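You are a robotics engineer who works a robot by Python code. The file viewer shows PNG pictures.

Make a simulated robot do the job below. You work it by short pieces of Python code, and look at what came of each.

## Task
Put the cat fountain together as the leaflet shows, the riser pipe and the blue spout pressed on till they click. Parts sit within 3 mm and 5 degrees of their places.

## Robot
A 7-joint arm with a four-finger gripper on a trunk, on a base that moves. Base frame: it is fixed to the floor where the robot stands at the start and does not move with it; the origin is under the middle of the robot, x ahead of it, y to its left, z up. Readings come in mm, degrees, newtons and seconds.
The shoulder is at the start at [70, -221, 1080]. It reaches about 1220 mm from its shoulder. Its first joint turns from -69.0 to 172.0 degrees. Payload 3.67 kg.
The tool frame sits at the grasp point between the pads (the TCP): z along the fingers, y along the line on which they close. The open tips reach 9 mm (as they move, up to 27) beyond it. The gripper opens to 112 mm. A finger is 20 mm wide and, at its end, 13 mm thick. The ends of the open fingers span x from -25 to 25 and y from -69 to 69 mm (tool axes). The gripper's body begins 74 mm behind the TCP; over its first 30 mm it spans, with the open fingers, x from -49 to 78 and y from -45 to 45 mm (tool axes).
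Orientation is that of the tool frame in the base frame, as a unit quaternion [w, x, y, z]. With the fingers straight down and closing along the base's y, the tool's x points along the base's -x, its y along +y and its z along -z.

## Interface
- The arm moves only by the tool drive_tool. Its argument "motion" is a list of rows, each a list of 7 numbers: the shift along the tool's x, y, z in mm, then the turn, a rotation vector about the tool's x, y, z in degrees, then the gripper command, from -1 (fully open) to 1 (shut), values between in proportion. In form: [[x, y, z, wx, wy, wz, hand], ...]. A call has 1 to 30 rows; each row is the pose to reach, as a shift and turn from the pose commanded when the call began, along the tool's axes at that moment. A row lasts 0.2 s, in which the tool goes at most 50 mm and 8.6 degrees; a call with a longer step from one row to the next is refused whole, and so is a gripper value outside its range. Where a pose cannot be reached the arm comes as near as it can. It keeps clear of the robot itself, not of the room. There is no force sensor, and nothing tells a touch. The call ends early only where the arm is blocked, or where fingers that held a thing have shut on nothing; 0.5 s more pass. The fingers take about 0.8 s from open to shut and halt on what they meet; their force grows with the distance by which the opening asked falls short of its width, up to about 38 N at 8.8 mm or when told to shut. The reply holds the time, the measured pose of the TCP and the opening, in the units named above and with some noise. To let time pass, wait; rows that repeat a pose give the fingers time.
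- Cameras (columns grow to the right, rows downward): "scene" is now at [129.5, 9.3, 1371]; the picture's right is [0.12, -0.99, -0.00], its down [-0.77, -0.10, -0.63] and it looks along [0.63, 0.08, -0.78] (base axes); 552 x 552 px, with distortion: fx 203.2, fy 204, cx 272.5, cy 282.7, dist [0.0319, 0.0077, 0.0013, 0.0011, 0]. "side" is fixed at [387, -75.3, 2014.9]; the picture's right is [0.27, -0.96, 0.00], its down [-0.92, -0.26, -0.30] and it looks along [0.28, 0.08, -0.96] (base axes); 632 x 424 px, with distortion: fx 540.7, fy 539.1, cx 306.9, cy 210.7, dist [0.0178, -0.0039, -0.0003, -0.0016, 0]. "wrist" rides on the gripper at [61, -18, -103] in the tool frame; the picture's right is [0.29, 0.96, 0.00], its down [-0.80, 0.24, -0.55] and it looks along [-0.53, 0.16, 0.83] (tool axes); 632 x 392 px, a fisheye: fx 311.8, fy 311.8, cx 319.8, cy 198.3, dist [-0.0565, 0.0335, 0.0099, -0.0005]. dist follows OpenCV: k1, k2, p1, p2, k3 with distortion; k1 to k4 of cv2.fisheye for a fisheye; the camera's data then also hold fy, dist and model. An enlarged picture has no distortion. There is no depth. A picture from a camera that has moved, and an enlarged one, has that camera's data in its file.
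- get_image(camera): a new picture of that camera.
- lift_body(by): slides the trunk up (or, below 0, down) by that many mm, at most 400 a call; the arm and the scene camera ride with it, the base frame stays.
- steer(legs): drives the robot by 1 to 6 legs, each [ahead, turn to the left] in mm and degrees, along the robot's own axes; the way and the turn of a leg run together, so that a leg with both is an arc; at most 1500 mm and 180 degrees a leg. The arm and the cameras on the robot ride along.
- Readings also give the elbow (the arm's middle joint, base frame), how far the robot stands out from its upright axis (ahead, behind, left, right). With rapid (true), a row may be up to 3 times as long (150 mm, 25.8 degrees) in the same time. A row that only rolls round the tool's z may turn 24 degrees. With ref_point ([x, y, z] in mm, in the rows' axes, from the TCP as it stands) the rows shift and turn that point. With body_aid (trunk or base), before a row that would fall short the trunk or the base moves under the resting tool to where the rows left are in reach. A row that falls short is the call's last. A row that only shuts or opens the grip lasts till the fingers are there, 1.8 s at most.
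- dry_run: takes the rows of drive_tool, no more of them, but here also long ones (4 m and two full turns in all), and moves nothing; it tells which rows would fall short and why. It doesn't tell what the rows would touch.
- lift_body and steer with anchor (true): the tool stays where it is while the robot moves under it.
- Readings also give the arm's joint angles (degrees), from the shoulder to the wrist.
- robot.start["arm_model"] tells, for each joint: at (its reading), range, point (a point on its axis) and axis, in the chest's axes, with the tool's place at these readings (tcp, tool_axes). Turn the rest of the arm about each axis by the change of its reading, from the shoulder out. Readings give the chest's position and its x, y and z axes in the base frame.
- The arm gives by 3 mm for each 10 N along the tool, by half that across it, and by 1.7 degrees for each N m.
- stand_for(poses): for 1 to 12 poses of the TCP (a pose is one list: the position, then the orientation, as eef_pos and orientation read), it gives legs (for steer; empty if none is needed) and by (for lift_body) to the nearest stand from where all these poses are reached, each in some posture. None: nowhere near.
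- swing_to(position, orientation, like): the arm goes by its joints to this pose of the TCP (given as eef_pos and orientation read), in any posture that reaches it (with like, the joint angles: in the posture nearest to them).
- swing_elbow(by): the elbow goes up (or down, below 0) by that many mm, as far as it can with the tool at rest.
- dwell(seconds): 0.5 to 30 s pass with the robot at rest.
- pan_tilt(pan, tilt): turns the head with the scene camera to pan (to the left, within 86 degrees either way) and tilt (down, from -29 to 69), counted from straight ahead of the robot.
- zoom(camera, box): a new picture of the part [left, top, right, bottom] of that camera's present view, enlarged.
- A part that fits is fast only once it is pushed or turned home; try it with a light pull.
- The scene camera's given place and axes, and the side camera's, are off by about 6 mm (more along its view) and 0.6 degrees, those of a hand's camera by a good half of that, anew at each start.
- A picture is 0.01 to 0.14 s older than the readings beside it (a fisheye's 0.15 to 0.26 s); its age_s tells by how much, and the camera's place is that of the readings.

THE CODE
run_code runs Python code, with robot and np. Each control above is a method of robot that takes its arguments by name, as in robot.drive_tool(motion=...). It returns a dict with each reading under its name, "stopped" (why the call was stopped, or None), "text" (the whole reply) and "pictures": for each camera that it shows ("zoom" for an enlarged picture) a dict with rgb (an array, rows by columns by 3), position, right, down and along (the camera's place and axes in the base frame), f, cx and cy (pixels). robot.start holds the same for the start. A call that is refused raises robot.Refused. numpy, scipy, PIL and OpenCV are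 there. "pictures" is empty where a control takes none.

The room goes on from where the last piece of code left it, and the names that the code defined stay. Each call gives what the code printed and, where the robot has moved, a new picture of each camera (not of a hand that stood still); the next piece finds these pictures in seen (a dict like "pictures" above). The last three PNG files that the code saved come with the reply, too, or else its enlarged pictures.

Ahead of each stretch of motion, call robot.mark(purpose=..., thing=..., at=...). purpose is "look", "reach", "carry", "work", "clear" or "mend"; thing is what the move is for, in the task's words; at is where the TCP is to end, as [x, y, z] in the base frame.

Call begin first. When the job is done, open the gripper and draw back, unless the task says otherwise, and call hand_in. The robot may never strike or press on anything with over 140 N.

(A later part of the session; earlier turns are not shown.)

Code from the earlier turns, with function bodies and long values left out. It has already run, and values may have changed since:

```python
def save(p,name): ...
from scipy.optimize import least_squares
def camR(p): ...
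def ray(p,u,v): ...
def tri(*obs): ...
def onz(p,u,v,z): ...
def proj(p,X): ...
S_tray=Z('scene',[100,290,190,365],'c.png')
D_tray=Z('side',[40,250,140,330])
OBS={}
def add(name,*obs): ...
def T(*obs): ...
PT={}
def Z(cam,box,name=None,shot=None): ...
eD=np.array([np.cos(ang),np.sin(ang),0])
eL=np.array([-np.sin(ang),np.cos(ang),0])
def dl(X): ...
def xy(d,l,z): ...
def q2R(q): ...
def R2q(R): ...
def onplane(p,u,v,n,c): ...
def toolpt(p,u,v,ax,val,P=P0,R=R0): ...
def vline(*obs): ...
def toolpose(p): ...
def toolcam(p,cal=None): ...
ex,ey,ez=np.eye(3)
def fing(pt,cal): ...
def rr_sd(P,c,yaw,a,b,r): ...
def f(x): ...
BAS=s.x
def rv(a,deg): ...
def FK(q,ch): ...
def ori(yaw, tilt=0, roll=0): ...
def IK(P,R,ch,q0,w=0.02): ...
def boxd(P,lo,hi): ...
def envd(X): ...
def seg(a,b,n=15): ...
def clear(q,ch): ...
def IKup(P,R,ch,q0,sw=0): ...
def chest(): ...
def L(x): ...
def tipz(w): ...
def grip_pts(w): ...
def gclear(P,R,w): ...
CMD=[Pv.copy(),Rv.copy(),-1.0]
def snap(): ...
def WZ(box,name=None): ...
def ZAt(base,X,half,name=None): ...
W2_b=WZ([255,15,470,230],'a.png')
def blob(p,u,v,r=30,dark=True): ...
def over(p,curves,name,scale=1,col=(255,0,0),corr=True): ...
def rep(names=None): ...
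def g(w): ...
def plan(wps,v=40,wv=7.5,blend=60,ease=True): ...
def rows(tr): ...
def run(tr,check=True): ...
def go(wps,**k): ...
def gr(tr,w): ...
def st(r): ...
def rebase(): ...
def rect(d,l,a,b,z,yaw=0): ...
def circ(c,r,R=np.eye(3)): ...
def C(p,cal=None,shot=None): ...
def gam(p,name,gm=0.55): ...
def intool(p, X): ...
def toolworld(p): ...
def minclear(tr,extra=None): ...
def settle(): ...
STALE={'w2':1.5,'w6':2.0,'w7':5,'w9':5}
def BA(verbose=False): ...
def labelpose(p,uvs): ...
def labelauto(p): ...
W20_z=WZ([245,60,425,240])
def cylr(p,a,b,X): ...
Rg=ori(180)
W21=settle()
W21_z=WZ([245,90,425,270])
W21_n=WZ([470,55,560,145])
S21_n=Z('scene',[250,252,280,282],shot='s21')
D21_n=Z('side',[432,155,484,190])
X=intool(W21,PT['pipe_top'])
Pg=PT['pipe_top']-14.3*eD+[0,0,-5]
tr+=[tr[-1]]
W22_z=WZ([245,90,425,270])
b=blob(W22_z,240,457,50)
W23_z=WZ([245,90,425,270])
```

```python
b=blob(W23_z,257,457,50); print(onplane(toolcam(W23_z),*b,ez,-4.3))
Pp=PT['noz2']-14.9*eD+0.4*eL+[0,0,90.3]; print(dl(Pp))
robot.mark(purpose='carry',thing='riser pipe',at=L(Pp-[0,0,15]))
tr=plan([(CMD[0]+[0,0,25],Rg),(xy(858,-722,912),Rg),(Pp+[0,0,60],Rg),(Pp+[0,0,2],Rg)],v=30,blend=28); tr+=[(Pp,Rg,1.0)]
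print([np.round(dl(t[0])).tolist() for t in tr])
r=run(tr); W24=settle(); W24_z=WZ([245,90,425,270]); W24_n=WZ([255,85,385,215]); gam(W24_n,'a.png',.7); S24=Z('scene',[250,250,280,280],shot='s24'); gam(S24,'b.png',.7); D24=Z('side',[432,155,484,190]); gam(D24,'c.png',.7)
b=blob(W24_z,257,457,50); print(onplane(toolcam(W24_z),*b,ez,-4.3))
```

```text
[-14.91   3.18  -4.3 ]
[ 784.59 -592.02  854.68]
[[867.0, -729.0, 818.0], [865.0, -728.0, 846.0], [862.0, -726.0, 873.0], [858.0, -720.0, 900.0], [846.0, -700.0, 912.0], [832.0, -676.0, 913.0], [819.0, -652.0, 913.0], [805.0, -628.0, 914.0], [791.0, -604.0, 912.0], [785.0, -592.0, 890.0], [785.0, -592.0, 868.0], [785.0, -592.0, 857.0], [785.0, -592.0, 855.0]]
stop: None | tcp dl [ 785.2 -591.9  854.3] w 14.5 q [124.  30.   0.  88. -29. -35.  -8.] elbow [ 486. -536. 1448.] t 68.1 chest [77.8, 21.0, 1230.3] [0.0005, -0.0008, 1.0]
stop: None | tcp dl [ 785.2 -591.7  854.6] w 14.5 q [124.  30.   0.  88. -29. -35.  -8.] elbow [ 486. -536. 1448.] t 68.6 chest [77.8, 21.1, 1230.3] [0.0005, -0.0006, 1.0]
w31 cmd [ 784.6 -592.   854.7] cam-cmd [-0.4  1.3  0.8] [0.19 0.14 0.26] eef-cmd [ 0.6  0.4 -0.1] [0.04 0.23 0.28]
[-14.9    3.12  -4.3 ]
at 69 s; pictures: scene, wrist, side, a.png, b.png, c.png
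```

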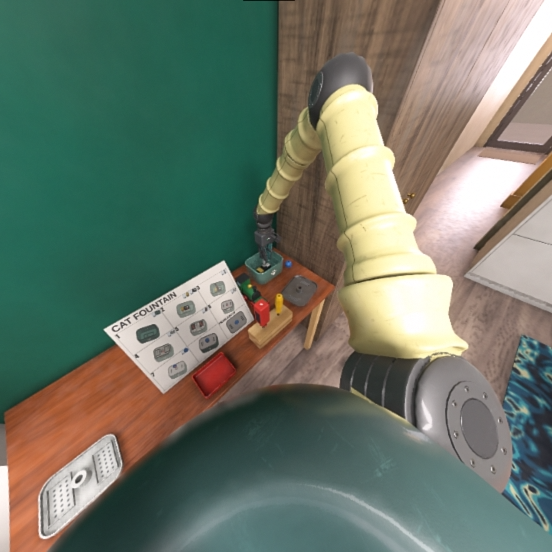

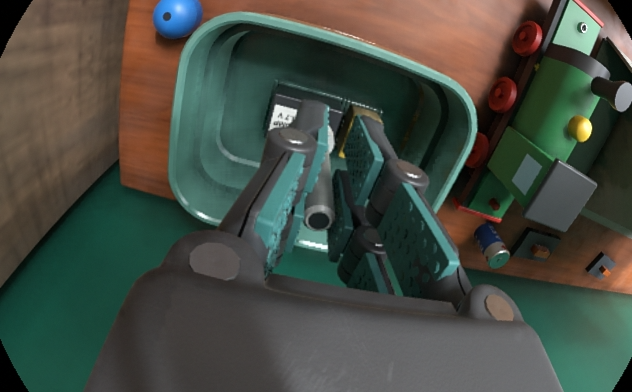

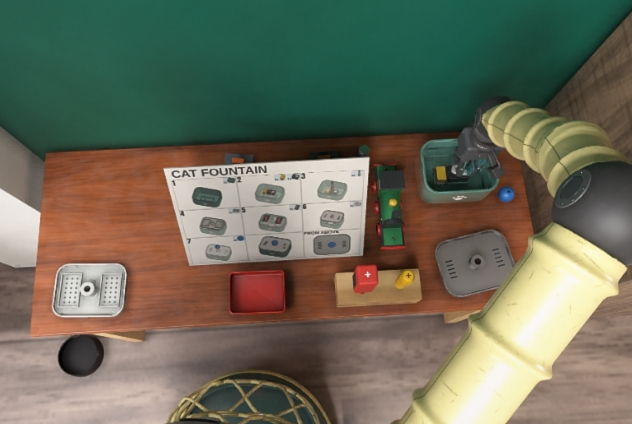

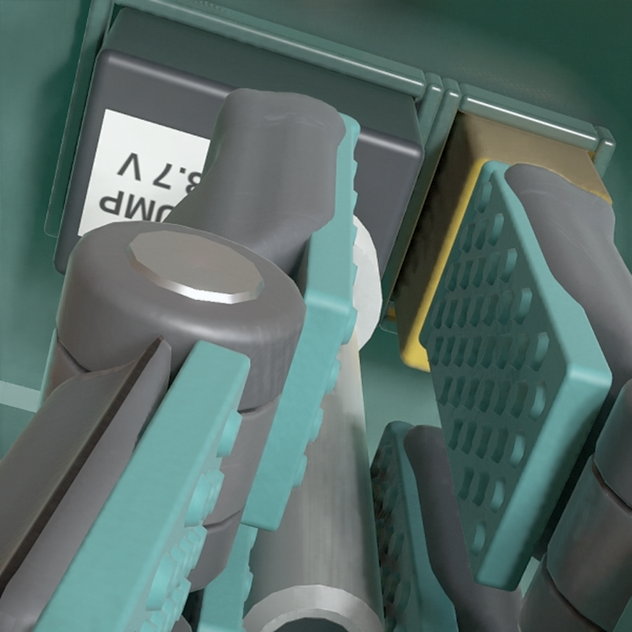

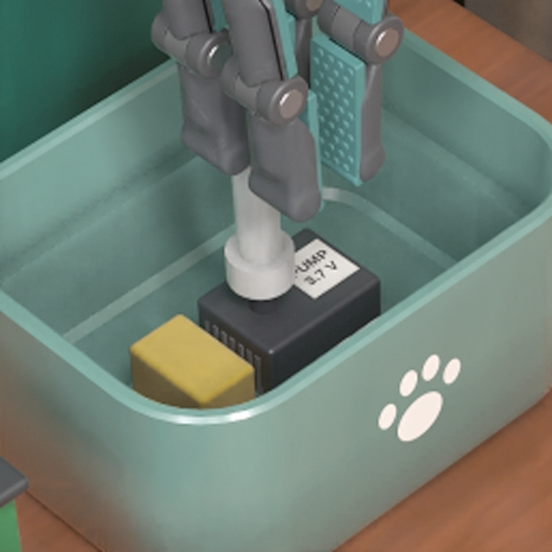

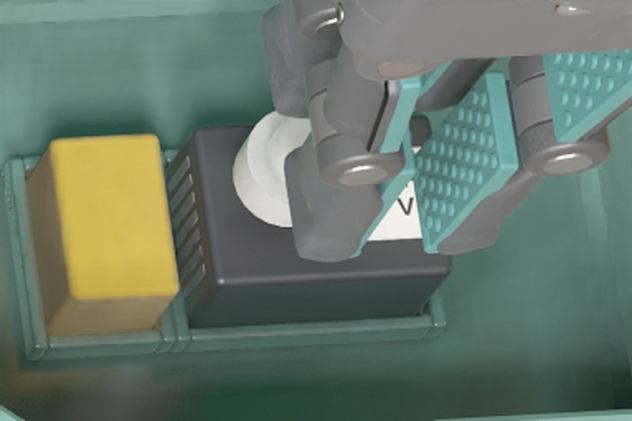

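```python
def reg(p,pairs):
    q=C(p); e=np.array([np.array(uv)-proj(q,X)[0] for X,uv in pairs]); print('reg',e.round(1).tolist()); q=dict(q); q['cx']+=e[:,0].mean(); q['cy']+=e[:,1].mean(); return q
def fitc(obs,z,r=None):
    P=np.array([dl(onz(q,u,v,z+dz))[:2] for q,u,v,dz in obs]); s=least_squares(lambda x:np.linalg.norm(P-x[:2],axis=1)-(x[2] if r is None else r),list(dl(PT['noz2'])[:2] if r else P.mean(0))+[11.]); return s.x,s.fun.round(2)
# collar size from the earlier picture
tc=toolcam(W22_z)
for z in (70,72,74): 
    P=np.array([onplane(tc,u,v,ez,z)[:2] for u,v in [(245,151),(280,162),(298,186),(302,210),(294,233),(213,164),(196,215)]]); s=least_squares(lambda x:np.linalg.norm(P-x[:2],axis=1)-x[2],[-15,0,11]); print(z,s.x)
print([np.linalg.norm(onplane(tc,u,v,ez,83.3)[:2]-[-14.8,-1.1]) for u,v in [(245,130),(275,140),(295,162)]])
qD=reg(D24,[(PT['lb3'],(438,237)),(PT['noz2'],(284,185))]); qS=reg(S24,[(PT['lb2'],(316,236)),(PT['lb3'],(360,268)),(PT['lb0'],(313,300))]); qW=reg(W24_n,[(PT['lb3'],(104.5,109)),(PT['lb2'],(78,233))])
zb=770.6; c0=np.r_[PT['noz2'][:2],zb]
cur=[circ(c0,11.1),circ(c0+[0,0,11],11.1),circ(c0+[0,0,88.5],4.6)]
over(qD,cur,'a.png',1.5,corr=False); over(qS,cur,'b.png',1.5,corr=False); over(qW,cur,'c.png',1.3,corr=False)
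```

```text
70 [-12.79  -1.33  10.3 ]
72 [-13.62  -1.11  10.41]
74 [-14.46  -0.88  10.53]
[np.float64(11.786292982506287), np.float64(11.217302234597183), np.float64(10.871329938124399)]
reg [[0.4, 0.6], [0.3, 0.7]]
reg [[1.3, -9.6], [3.3, -7.5], [0.7, -6.5]]
reg [[11.1, -0.3], [12.2, -1.4]]
at 69 s; pictures: a.png, b.png, c.png
```

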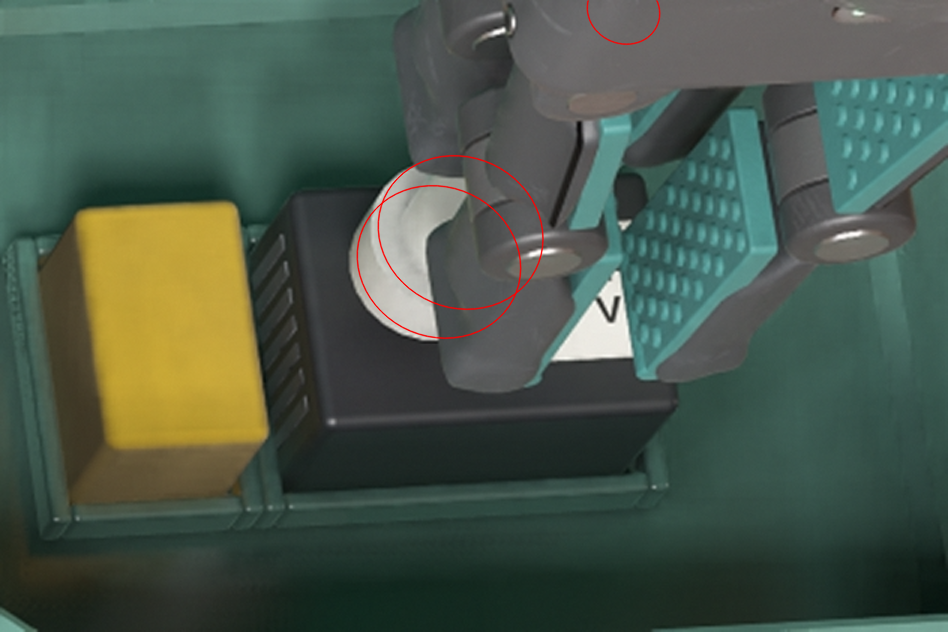

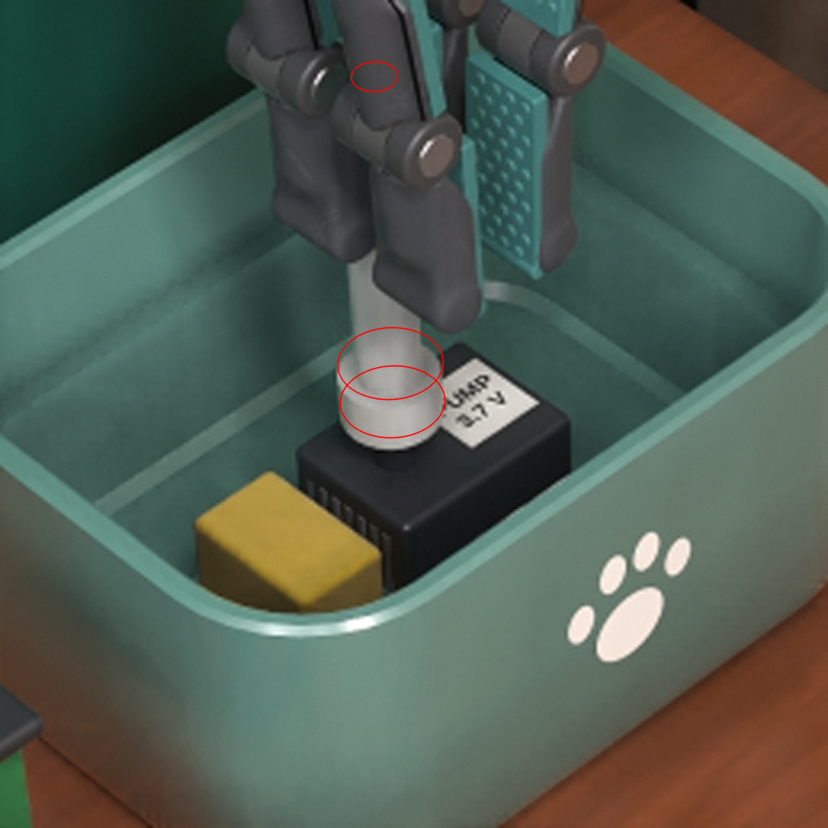

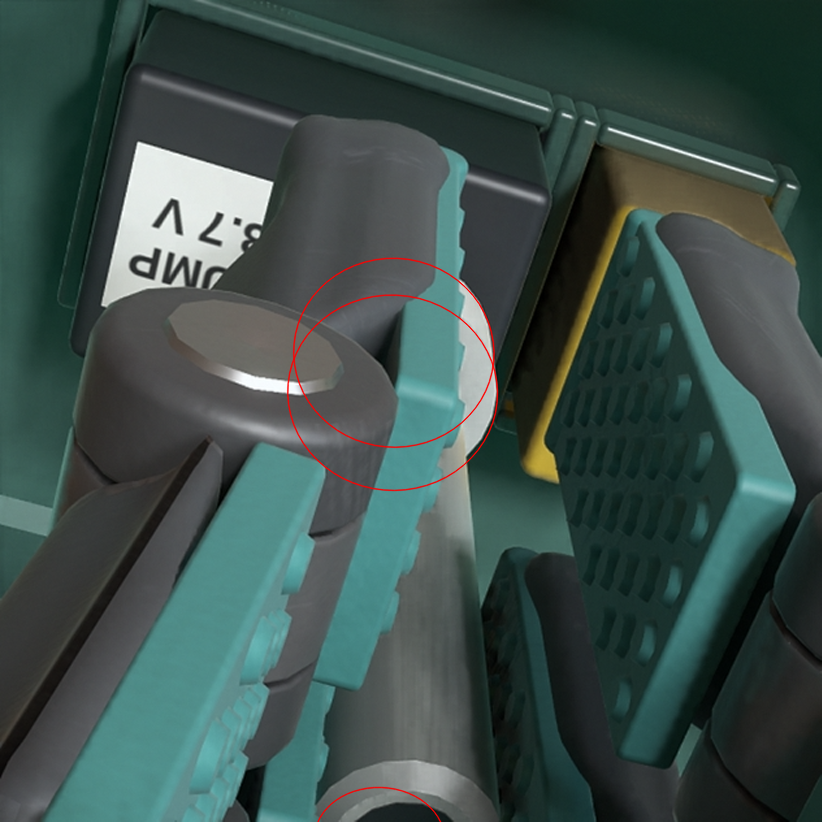

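```python
Pq=Pp-0.6*eD
robot.mark(purpose='work',thing='riser pipe',at=L(Pq-[0,0,13]))
r=run([(Pq-[0,0,z],Rg,1.0) for z in (1,3,5.5,8,10.5,12.5,14,14.5)]); W25=snap()
S25=Z('scene',[250,250,280,280],shot='s25'); gam(S25,'b.png',.7); D25=Z('side',[432,155,484,190]); gam(D25,'c.png',.7); W25_z=WZ([245,90,425,270]); gam(W25_z,'a.png',.8);
```

```text
stop: None | tcp dl [ 784.1 -591.4  842.7] w 14.5 q [123.  30.   0.  88. -29. -34.  -7.] elbow [ 491. -532. 1444.] t 70.3 chest [77.4, 21.2, 1230.9] [0.0, -0.0004, 1.0]
w32 cmd [ 784.  -592.   840.2] cam-cmd [-0.1  1.   3. ] [-0.14 -0.02  0.17] eef-cmd [0.1 0.7 2.5] [-0.09  0.13  0.28]
at 70 s; pictures: scene, wrist, side, b.png, c.png, a.png
```

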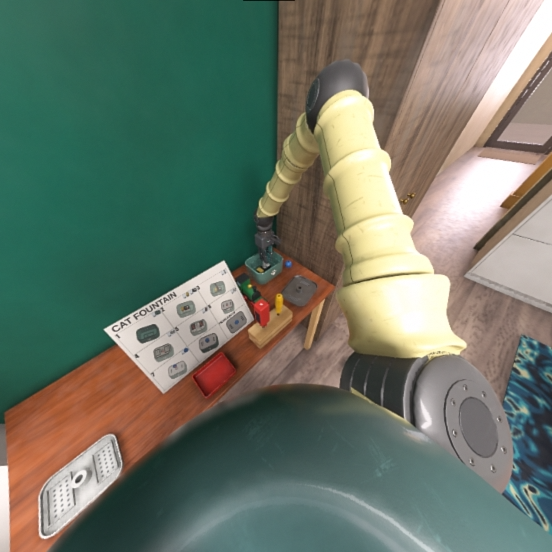

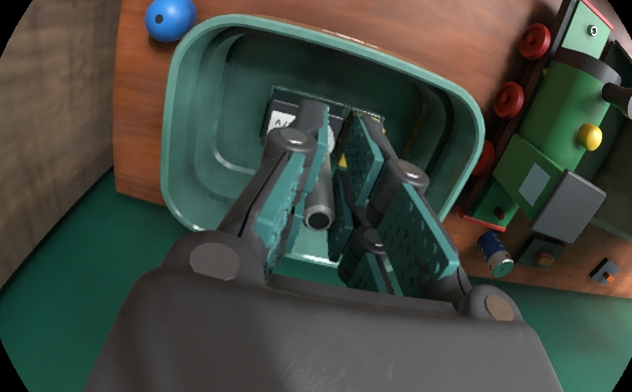

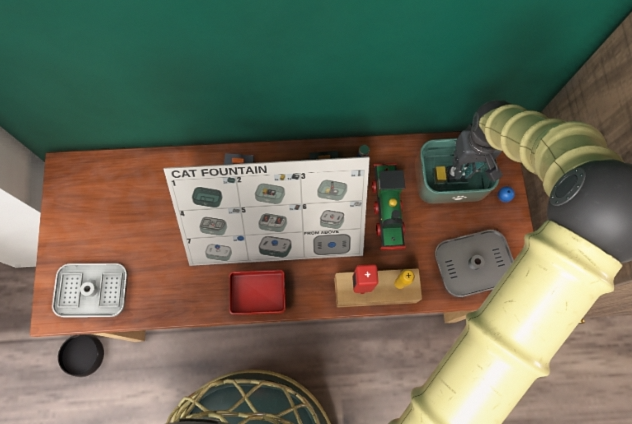

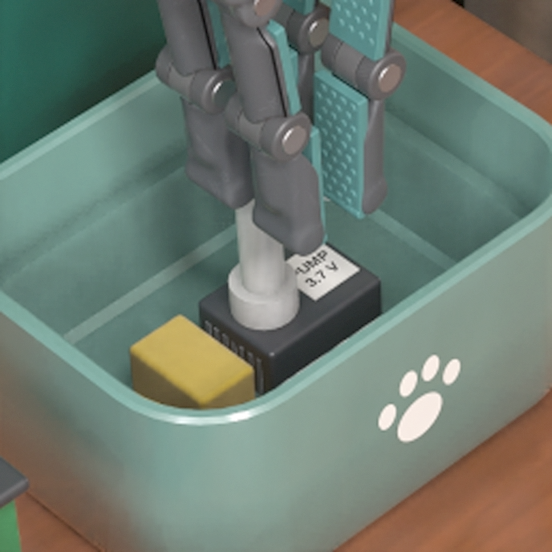

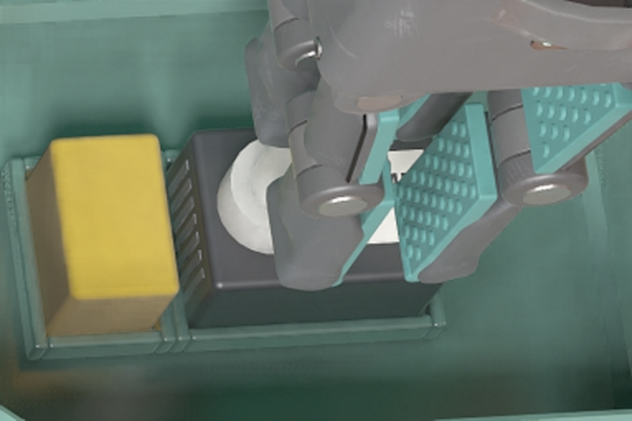

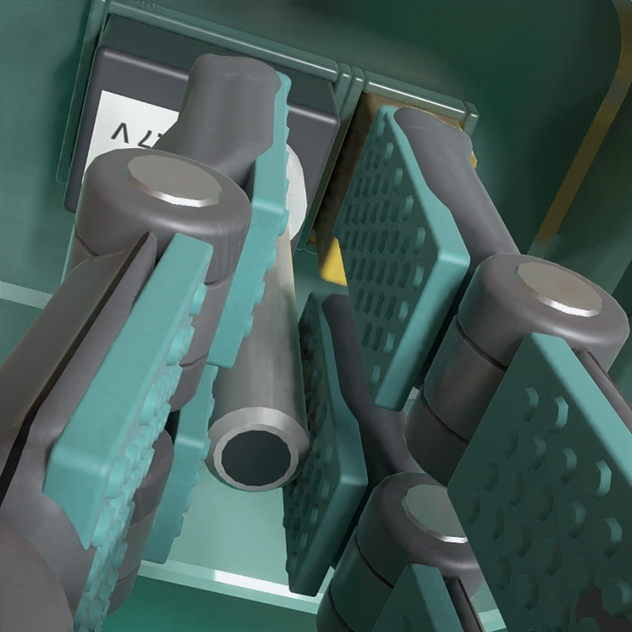

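```python
r=run([(Pq-[0,0,z],Rg,1.0) for z in (17,19.5,21.5,22.5,22.5)]); W26=snap()
S26=Z('scene',[250,250,280,280],shot='s26'); gam(S26,'b.png',.7); D26=Z('side',[432,155,484,190]); gam(D26,'c.png',.7); W26_z=WZ([245,90,425,270]); gam(W26_z,'a.png',.8);
```

```text
stop: None | tcp dl [ 784.9 -592.4  841.4] w 14.5 q [122.  30.   0.  88. -29. -33.  -7.] elbow [ 491. -534. 1442.] t 71.4 chest [75.9, 22.6, 1231.0] [-0.0013, 0.0, 1.0]
w33 cmd [ 784.  -592.   832.2] cam-cmd [-0.4 -0.9 10.5] [-0.31 -0.93  0.15] eef-cmd [ 0.9 -0.4  9.2] [-0.23 -0.66  0.05]
at 71 s; pictures: scene, wrist, side, b.png, c.png, a.png
```

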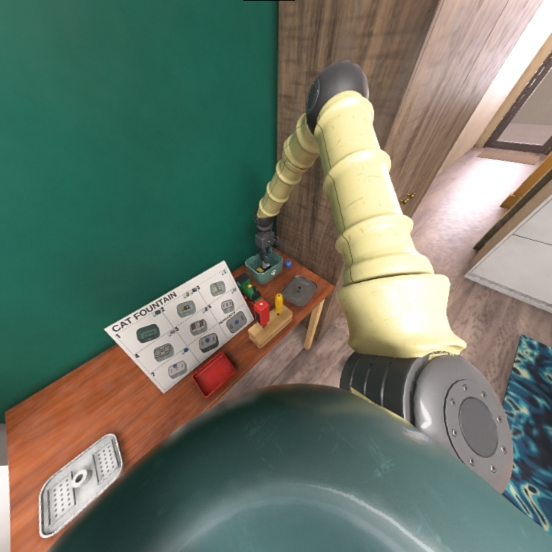

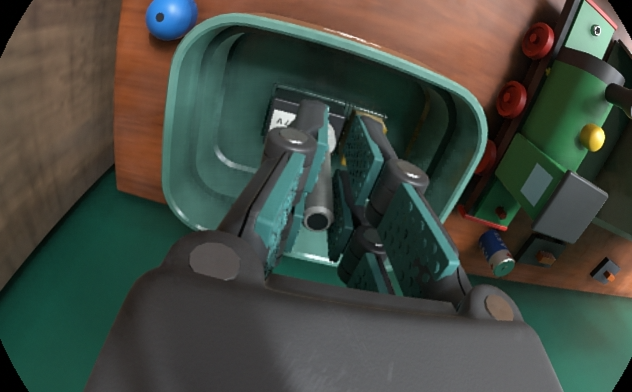

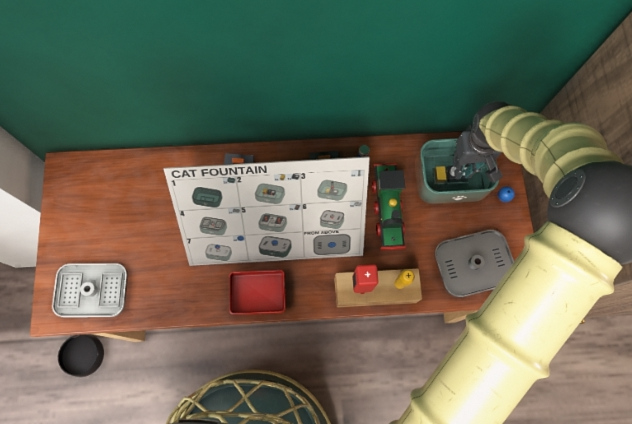

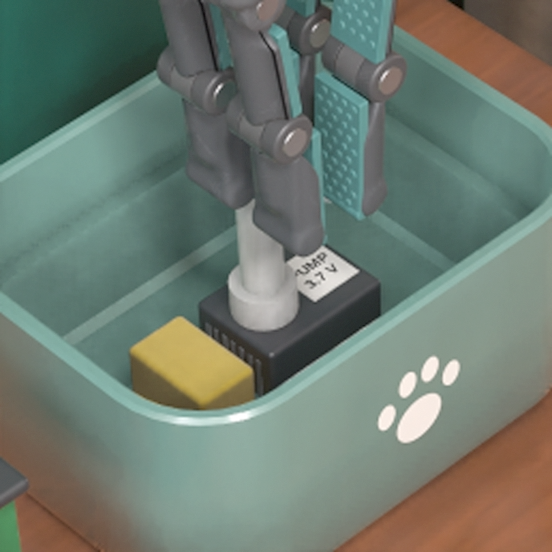

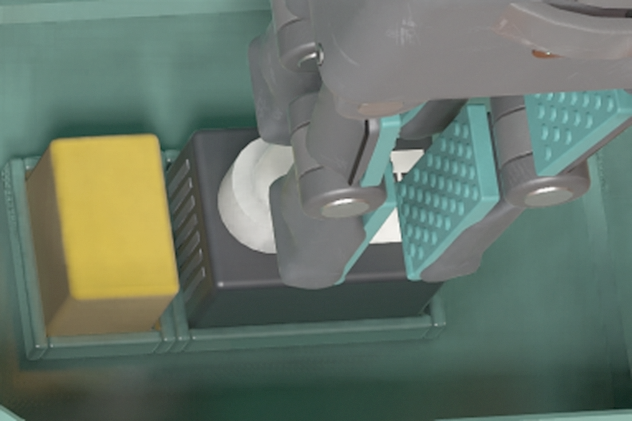

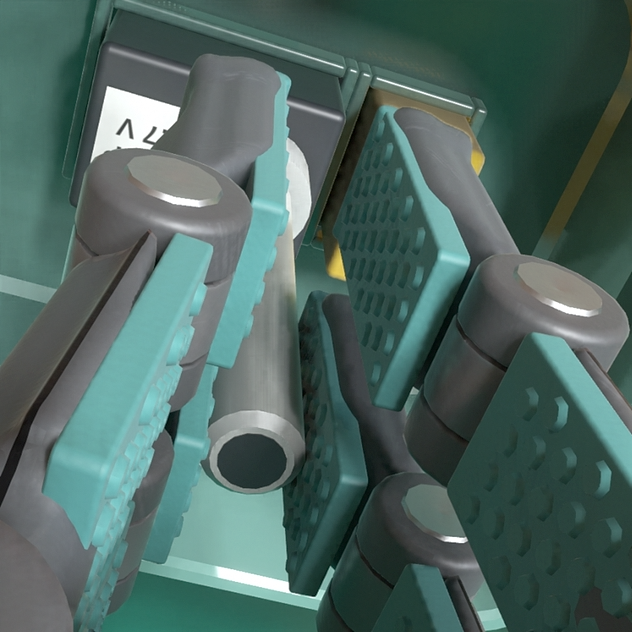

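```python
r=run([(Pq-[0,0,z],Rg,1.0) for z in (18,13.5,10.5,8.7,8.5)]); W27=settle()
S27=Z('scene',[250,250,280,280],shot='s27'); gam(S27,'b.png',.7); D27=Z('side',[432,155,484,190]); gam(D27,'c.png',.7); W27_z=WZ([245,90,425,270]); gam(W27_z,'a.png',.8);
```

```text
stop: None | tcp dl [ 783.5 -590.   846.2] w 14.5 q [123.  29.   0.  89. -29. -34.  -7.] elbow [ 493. -530. 1444.] t 72.7 chest [78.9, 21.4, 1230.3] [0.0004, -0.0007, 1.0]
stop: None | tcp dl [ 783.5 -590.   846.2] w 14.5 q [123.  29.   0.  89. -29. -34.  -7.] elbow [ 493. -530. 1444.] t 73.2 chest [79.0, 21.4, 1230.3] [0.0005, -0.0007, 1.0]
w34 cmd [ 784.  -592.   846.2] cam-cmd [-0.8  2.4  0.6] [-0.26  0.17  0.27] eef-cmd [-0.5  2.   0. ] [-0.32  0.17  0.16]
at 73 s; pictures: scene, wrist, side, b.png, c.png, a.png
```

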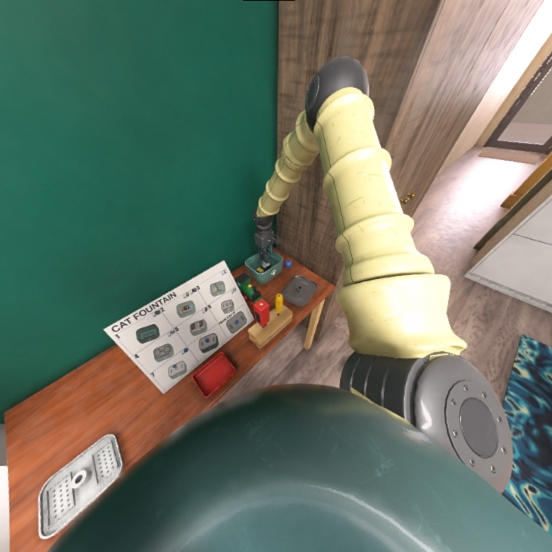

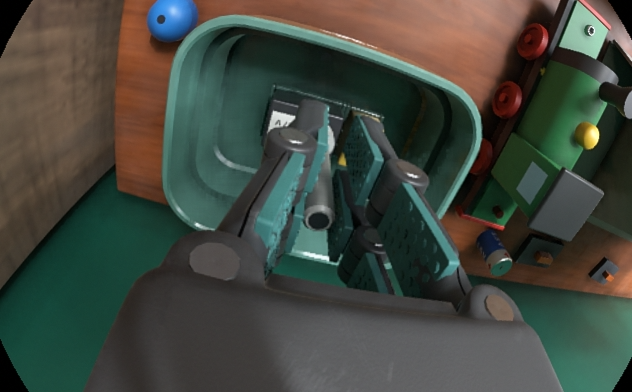

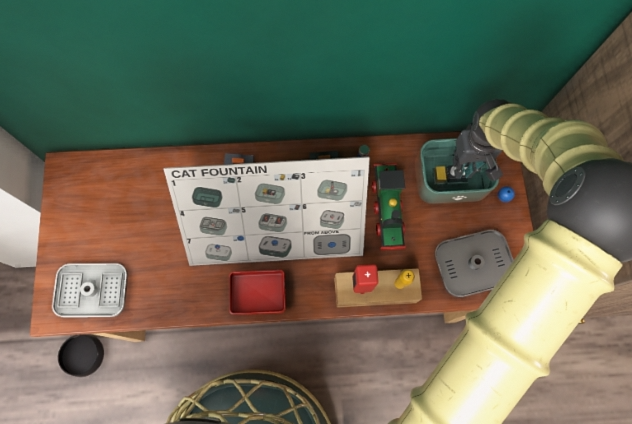

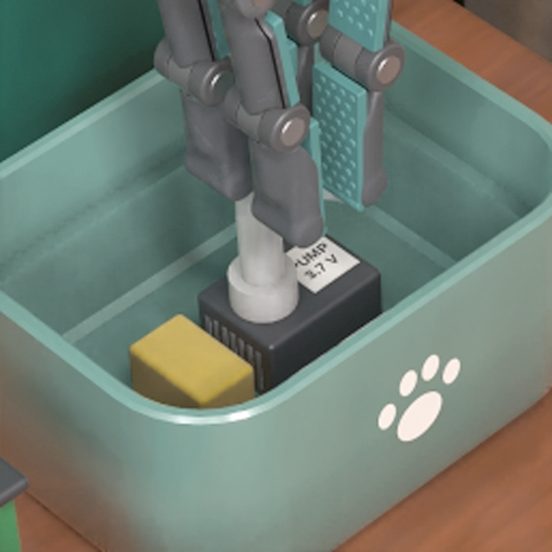

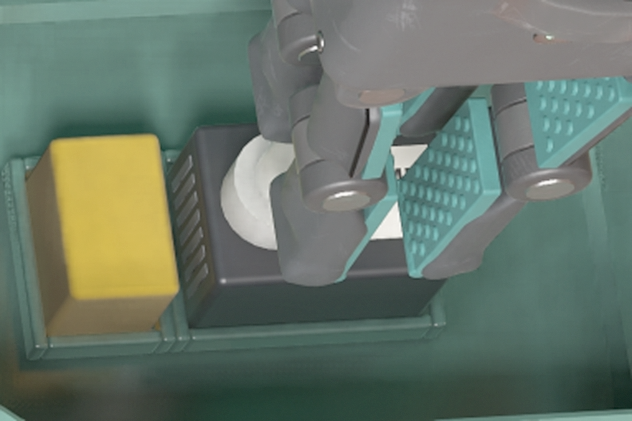

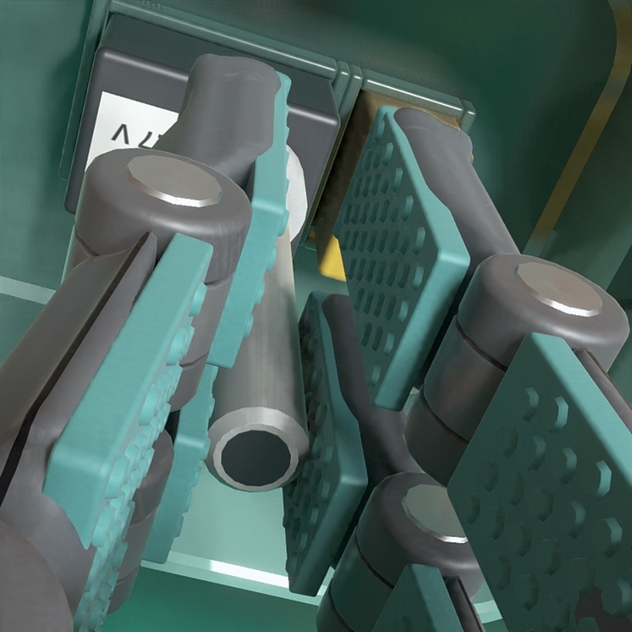

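```python
Pq2=Pq+0.3*eD-0.5*eL
r=run([(Pq2-[0,0,z],Rg,1.0) for z in (10.5,12.5,13.2)])
robot.mark(purpose='clear',thing='riser pipe',at=L(Pq2+[0,0,60]))
r=run(gr([],30)); W28=snap(); W28_z=WZ([245,90,425,270]); gam(W28_z,'a.png',.8)
e=dl(PT['dot0']+PT['dot2']-PT['dot5']-PT['dot7']); ty=np.degrees(np.arctan2(e[1],e[0]))+90; print(ty,dl(PT['tray_hub']),dl(np.mean([PT['dot%d'%i] for i in range(8)],0)))
Rt=ori(ty); Pt=PT['tray_hub']+[0,0,11]
tr=plan([(Pq2+[0,0,50],Rg,30),(xy(630,-440,1005),Rg,40),(xy(585,-240,1005),Rg,44),(xy(560,200,900),Rt,44),(Pt+[0,0,85],Rt),(Pt+[0,0,42],Rt)],v=46,blend=50); tr+=[(Pt+[0,0,38],Rt,g(44))]
print(len(tr),minclear(tr)); print(robot.dry_run(motion=rows(tr+[(Pt,Rt,0)]))['text'])
```

```text
stop: None | tcp dl [ 783.8 -591.4  842.7] w 14.5 q [122.  30.   1.  88. -29. -35.  -8.] elbow [ 494. -535. 1442.] t 74.0 chest [78.4, 21.9, 1230.4] [0.0, -0.0003, 1.0]
stop: None | tcp dl [ 783.9 -593.4  841.8] w 29.4 q [122.  30.   1.  88. -29. -35.  -8.] elbow [ 490. -535. 1443.] t 74.7 chest [78.6, 21.7, 1230.3] [0.0003, -0.0005, 1.0]
w35 cmd [ 784.3 -592.5  841.5] cam-cmd [-0.8 -0.2 -0.1] [0.14 0.17 0.27] eef-cmd [-0.4 -0.9  0.3] [0.15 0.21 0.28]
177.08196250319526 [560.44 298.87 749.29] [560.74 299.22 726.13]
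27 {'wall': 97, 'cab': 170, 'leaf': 97, 'drv': 35, 'w_wall': 101, 'w_cab': 170, 'w_leaf': 210, 'w_drv': 239}
every row is in reach
at 75 s; pictures: scene, wrist, side, a.png
```

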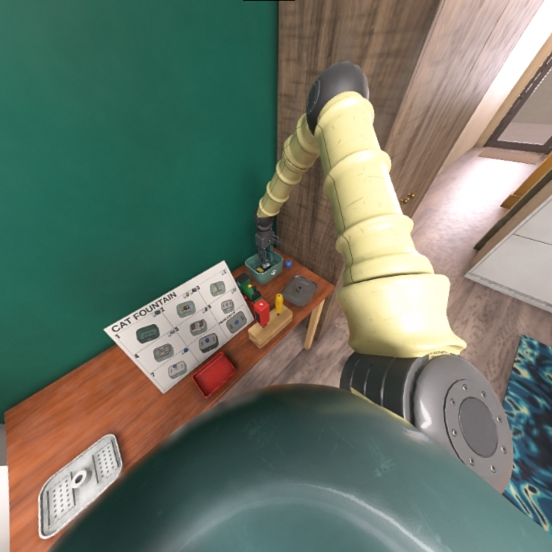

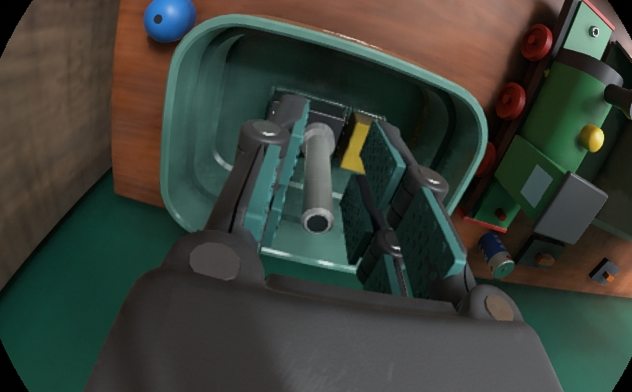

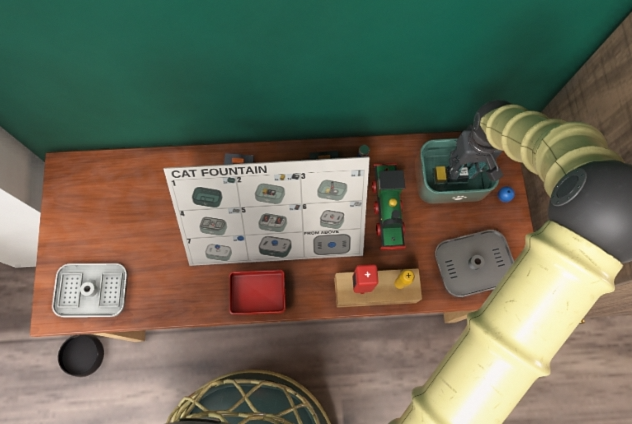

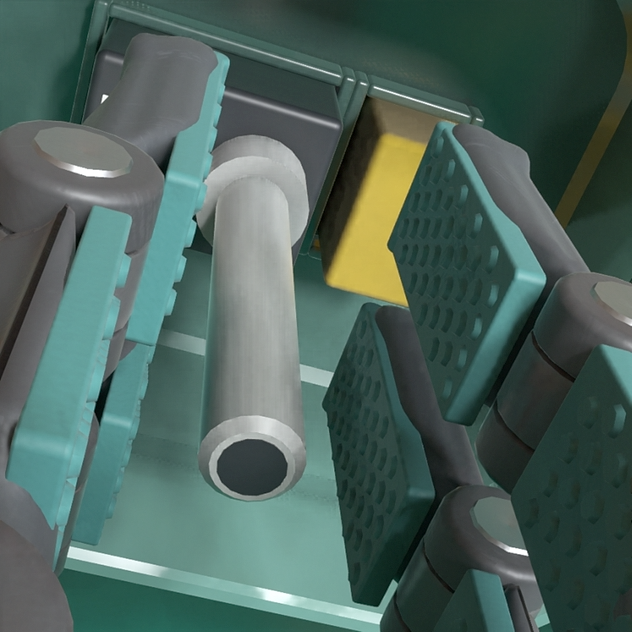

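```python
W28_sp=WZ([140,0,210,55]); W28_b=WZ([150,0,495,270]);
robot.mark(purpose='reach',thing='filter tray',at=L(Pt))
r=run(tr); W29=settle(); W29_z=WZ([245,60,425,240],'a.png'); W29_w=WZ([130,0,520,280],'b.png'); D29=Z('side',[414,132,506,208],'c.png'); S29=Z('scene',[240,238,298,290],shot='s29')
```

```text
stop: None | tcp dl [559.2 299.  799. ] w 44.0 q [ 89. -13.  67.  97. -94. -67. 108.] elbow [ 639. -139. 1211.] t 85.1 chest [78.6, 21.6, 1232.1] [0.0002, 0.0001, 1.0]
stop: None | tcp dl [559.2 298.9 799.1] w 44.0 q [ 89. -13.  67.  97. -94. -67. 108.] elbow [ 639. -139. 1211.] t 85.6 chest [78.6, 21.6, 1232.1] [0.0002, 0.0, 1.0]
w36 cmd [560.4 298.9 798.3] cam-cmd [-0.9  0.4  1.7] [ 0.16 -0.13 -0.06] eef-cmd [-1.3  0.   0.8] [ 0.2  -0.16 -0.05]
at 86 s; pictures: scene, wrist, side, a.png, b.png, c.png
```

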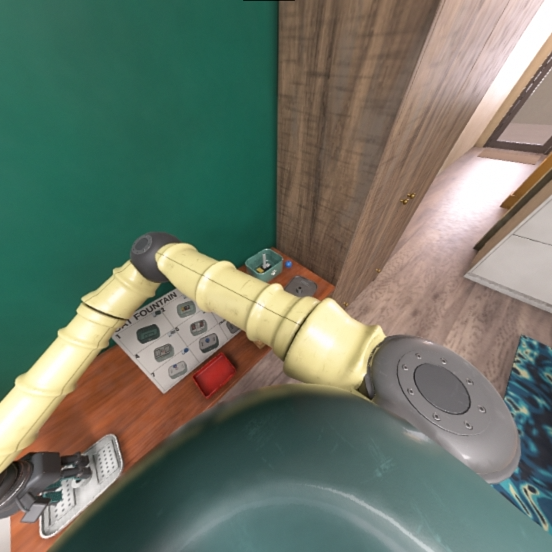

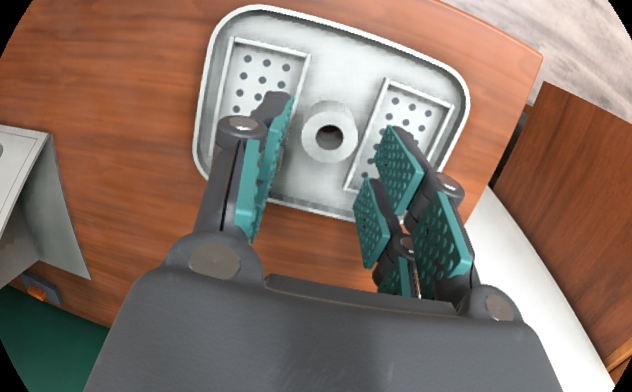

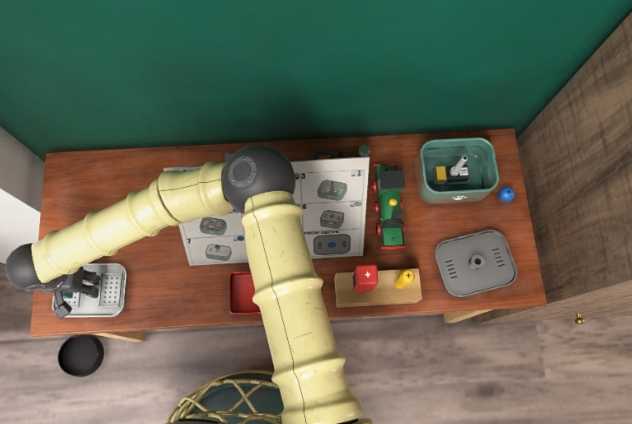

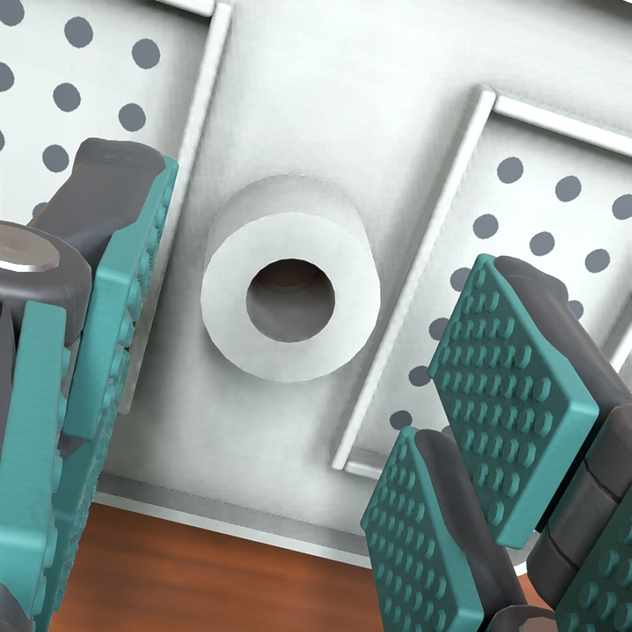

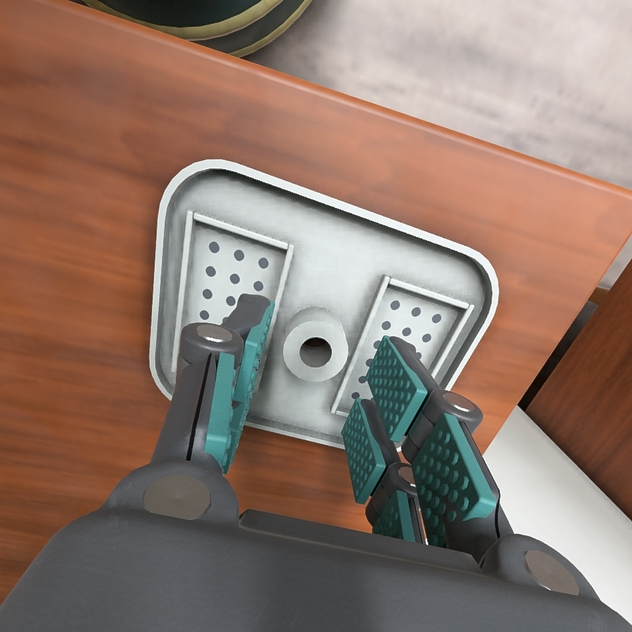

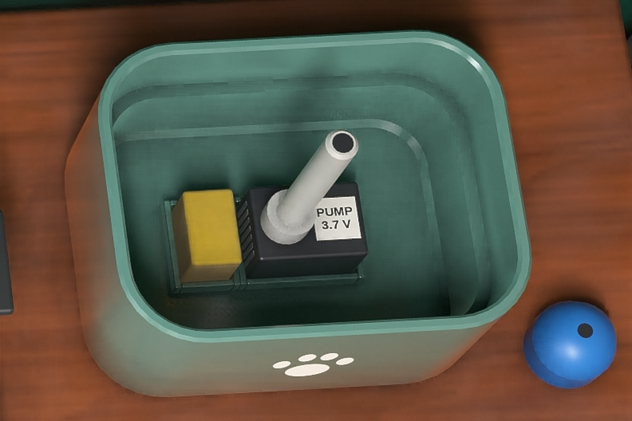

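```python
add('tray_hub',(W29_z,290.5,300.3)); add('dot6',(W29_z,*blob(W29_z,146,53,22))); add('dot3',(W29_z,*blob(W29_z,510,170,22))); add('dot7',(W29_w,*blob(W29_w,214,247,10))); add('dot2',(W29_w,*blob(W29_w,437,318,10)))
add('pipe2',(W28_z,*blob(W28_z,252,467,45)),(D29,*blob(D29,343,142,14)))
uv=proj(C(W28_sp),PT['spout_hole'])[0]; add('spout_hole',(W28_sp,*blob(W28_sp,*uv,60))); W28_sp['sig']=2; print(uv,OBS['spout_hole'][-1][1:])
BA(); rep(['tray_hub','dot2','dot3','dot6','dot7','dot0','pipe2','spout_hole','noz2'])
print('hub in tool',intool(W29,PT['tray_hub'])); e=intool(W29,PT['dot2'])-intool(W29,PT['dot7']); print(e,np.degrees(np.arctan2(e[0],e[1])))
zh=PT['tray_hub'][2]; print('hub dia',np.linalg.norm(onz(C(W29_z),201,297,zh)-onz(C(W29_z),381,297,zh)),'hole',np.linalg.norm(onz(C(W29_z),246,300,zh)-onz(C(W29_z),335,300,zh)))
X=T((W29_z,497,101),(D_tray,250,297),(S_tray,272,300)); print('rib',dl(X[0]),X[1])
dp=[(230,71),(450,70),(500,95),(506,200),(497,290),(440,349),(300,350),(170,351),(119,300),(128,200),(140,120),(175,82)]
sp=[(260,142),(440,119),(494,145),(486,220),(470,290),(330,330),(200,347),(156,315),(175,250),(200,180)]
wp=[(215,159),(170,183),(153,280),(150,370),(300,182),(400,217),(470,245),(499,290),(480,345),(290,436)]
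def f(x):
    P=np.array([dl(onz(C(D_tray),u,v,x[6])) for u,v in dp]+[dl(onz(C(S_tray),u,v,x[6])) for u,v in sp]+[dl(onz(C(W29_w),u,v,x[6])) for u,v in wp]); return rr_sd(P,x[:2],x[2],x[3],x[4],x[5])
s=least_squares(f,[560,299,-3,65,85,30,735]); print('tray',s.x,s.fun.std())
save(W28_b,'a.png'); save(S29,'b.png')
```

```text
[205.26 255.74] (np.float64(201.76832203019035), np.float64(249.53226865018596))
cost 55.340190587460114 193
{'scene': array([-1.57,  1.25, 10.92, -0.08, -0.51,  0.17]), 'side': array([-0.4 ,  1.1 ,  1.64, -0.44,  0.2 ,  0.27]), 'wrist': array([-3.13,  1.56, -4.59,  0.01,  0.01, -0.15]), 'stA': array([ 0.23,  0.6 , -0.05,  0.  ,  0.  , -0.09]), 'stB': array([-0.26,  0.58,  0.05, -0.  , -0.  , -0.03])}
{'w0': array([-0.05, -0.01, -0.17,  0.07,  0.03, -0.03]), 'w1': array([-0.49, -0.05,  0.59,  0.02,  0.04,  0.02]), 'w2': array([ 1.05,  0.25, -0.48,  0.  , -0.04, -0.07]), 'w6': array([-0.55, -2.33,  0.65, -0.13, -0.09, -0.08]), 'w7': array([ 0.33,  0.85, -0.03,  0.03,  0.  , -0.08]), 'w9': array([-0.36, -0.05,  3.19, -0.07,  0.06,  0.09]), 'w16': array([-0.12,  0.88, -0.95,  0.04,  0.02,  0.03]), 'w12': array([-0.72, -0.28, -0.9 , -0.03,  0.03,  0.07]), 'w28': array([ 0.06, -0.1 ,  0.5 , -0.02, -0.01,  0.06]), 'w27': array([ 1.94,  0.37,  0.77,  0.03, -0.04, -0.04]), 'w35': array([ 0.26,  0.32, -0.06,  0.02, -0.01,  0.01]), 'w36': array([ 0.22, -0.48,  0.95, -0.01, -0.01, -0.01])}
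tray_hub [560.7 301.7 746.1] [0.8, 0.1, 0.3]
dot2 [535.9 361.9 723.7] [0.3, 0.5, 0.5]
dot3 [534.7 337.9 723.7] [0.4, 0.8, 0.5]
dot6 [531.2 268.2 723.6] [0.6, 0.9, 0.5]
dot7 [530.  244.1 723.7] [0.1, 0.2, 0.3]
dot0 [592.  359.  723.7] [0.5, 0.3]
pipe2 [ 798.2 -592.1  848.5] [0.0, 0.1]
spout_hole [ 743.8 -724.3  743. ] [1.1, 0.9, 0.2, 0.3, 0.9, 0.9, 0.2]
noz2 [ 799.3 -592.6  764.4] [0.5, 0.7, 0.1]
hub in tool [-0.84  2.88 54.84]
[  0.29 117.89   0.32] 0.14211595518687478
hub dia 31.781223781485764 hole 15.74266267307315
rib [523.8  330.12 725.13] [0.47, 0.28, 0.27]
tray [561.24 301.67  -3.04  63.88  84.5   31.68 728.96] 0.8600646934477443
at 86 s; pictures: a.png, b.png
```

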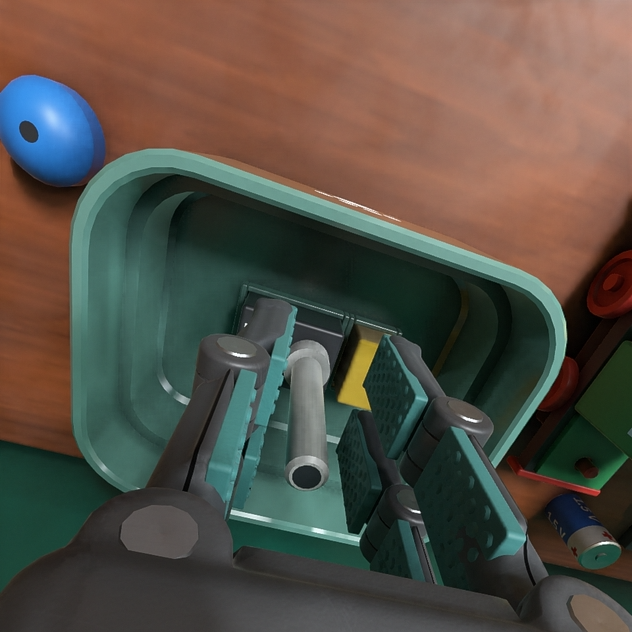

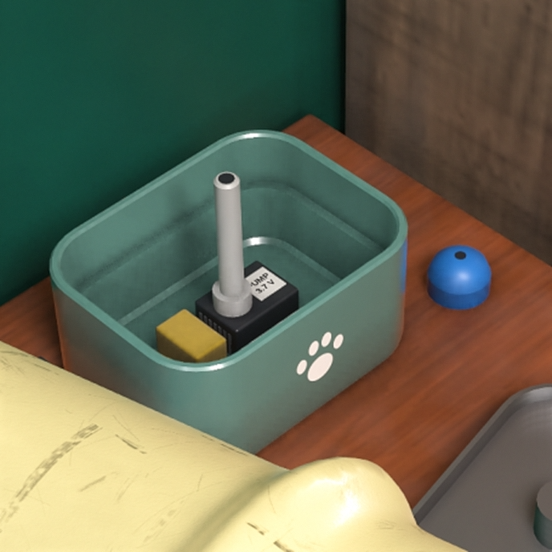

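```python
add('pipe2',(S29,*blob(S29,227,179,12))); add('spout_hole',(S29,460,255.5)); add('paw',(S29,320.5,366.5)); add('lid_hub',(S29,*proj(C(S29),PT['lid_hub'])[0])); OBS['lid_hub'].pop()
BA(); rep(['pipe2','paw','spout_hole'])
dp=[(200,40),(300,35),(400,31),(480,52),(508,115),(522,190),(531,265),(105,170),(98,105),(120,62)]
wp=[(69,260),(70,350),(73,430),(100,490),(290,531),(340,540),(520,444),(555,385),(566,335)]
w2=[(490,217),(540,277),(556,330),(520,402),(440,470),(350,546),(260,598),(170,565),(90,508),(40,440),(420,124)]
def f(x):
    P=np.array([dl(onz(C(D29),u,v,x[6])) for u,v in dp]+[dl(onz(C(W28_b),u,v,x[6])) for u,v in wp]+[dl(onz(C(W2_b),u,v,x[6])) for u,v in w2]); return rr_sd(P,x[:2],x[2],x[3],x[4],x[5])
s=least_squares(f,BAS); print('basin',s.x,s.fun.std()); BAS=s.x
CMD[0]=toolworld(W29)[0].copy(); Pt=np.r_[PT['tray_hub'][:2],758.0]
tr=plan([(Pt+[0,0,25],Rt),(Pt,Rt)],v=16,blend=8); tr+=[tr[-1]]
r=run(gr(gr(tr,0),0)); W30=snap(); W30_z=WZ([245,60,425,240],'a.png'); W30_w=WZ([130,0,520,280],'b.png')
```

```text
cost 55.56572930635162 199
{'scene': array([-1.61,  1.45, 10.69, -0.11, -0.5 ,  0.17]), 'side': array([-0.37,  0.86,  1.66, -0.45,  0.2 ,  0.27]), 'wrist': array([-3.14,  1.58, -4.6 ,  0.01,  0.02, -0.15]), 'stA': array([ 0.48,  0.58, -0.04,  0.  ,  0.  , -0.08]), 'stB': array([-0.22,  0.57,  0.05, -0.  , -0.  , -0.03])}
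{'w0': array([-0.11, -0.03, -0.18,  0.07,  0.04, -0.02]), 'w1': array([-0.49, -0.05,  0.6 ,  0.02,  0.04,  0.02]), 'w2': array([ 1.05,  0.24, -0.49, -0.  , -0.03, -0.07]), 'w6': array([-0.53, -2.33,  0.65, -0.13, -0.09, -0.08]), 'w7': array([ 0.34,  0.86, -0.01,  0.03,  0.  , -0.09]), 'w9': array([-0.35, -0.05,  3.18, -0.07,  0.06,  0.09]), 'w16': array([-0.1 ,  0.84, -0.94,  0.04,  0.02,  0.03]), 'w12': array([-0.72, -0.27, -0.9 , -0.03,  0.03,  0.07]), 'w28': array([ 0.07, -0.09,  0.5 , -0.02, -0.01,  0.06]), 'w27': array([ 1.93,  0.37,  0.78,  0.03, -0.04, -0.04]), 'w35': array([ 0.28,  0.33, -0.07,  0.02, -0.01,  0.01]), 'w36': array([ 0.21, -0.51,  0.94, -0.01, -0.01, -0.01])}
pipe2 [ 798.2 -592.1  848.5] [0.0, 0.1, 0.1]
paw [ 728.4 -593.   755.2] [0.2, 0.8, 0.6, 0.3]
spout_hole [ 743.8 -724.3  743.1] [1.1, 0.9, 0.2, 0.3, 0.9, 0.9, 0.2, 0.2]
basin [ 799.56 -592.56    0.69   67.35   88.64   31.9   804.71] 1.2606146742882325
stop: None | tcp dl [561.7 303.8 758.7] w 28.1 q [ 86. -15.  64.  94. -96. -66. 107.] elbow [ 631. -128. 1180.] t 87.8 chest [78.0, 22.1, 1229.2] [0.0, -0.0002, 1.0]
w37 cmd [560.7 301.7 758. ] cam-cmd [0.3 0.1 0.4] [ 0.01 -0.   -0.1 ] eef-cmd [1.  2.1 0.7] [-0.13 -0.09 -0.05]
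at 88 s; pictures: scene, wrist, side, a.png, b.png
```

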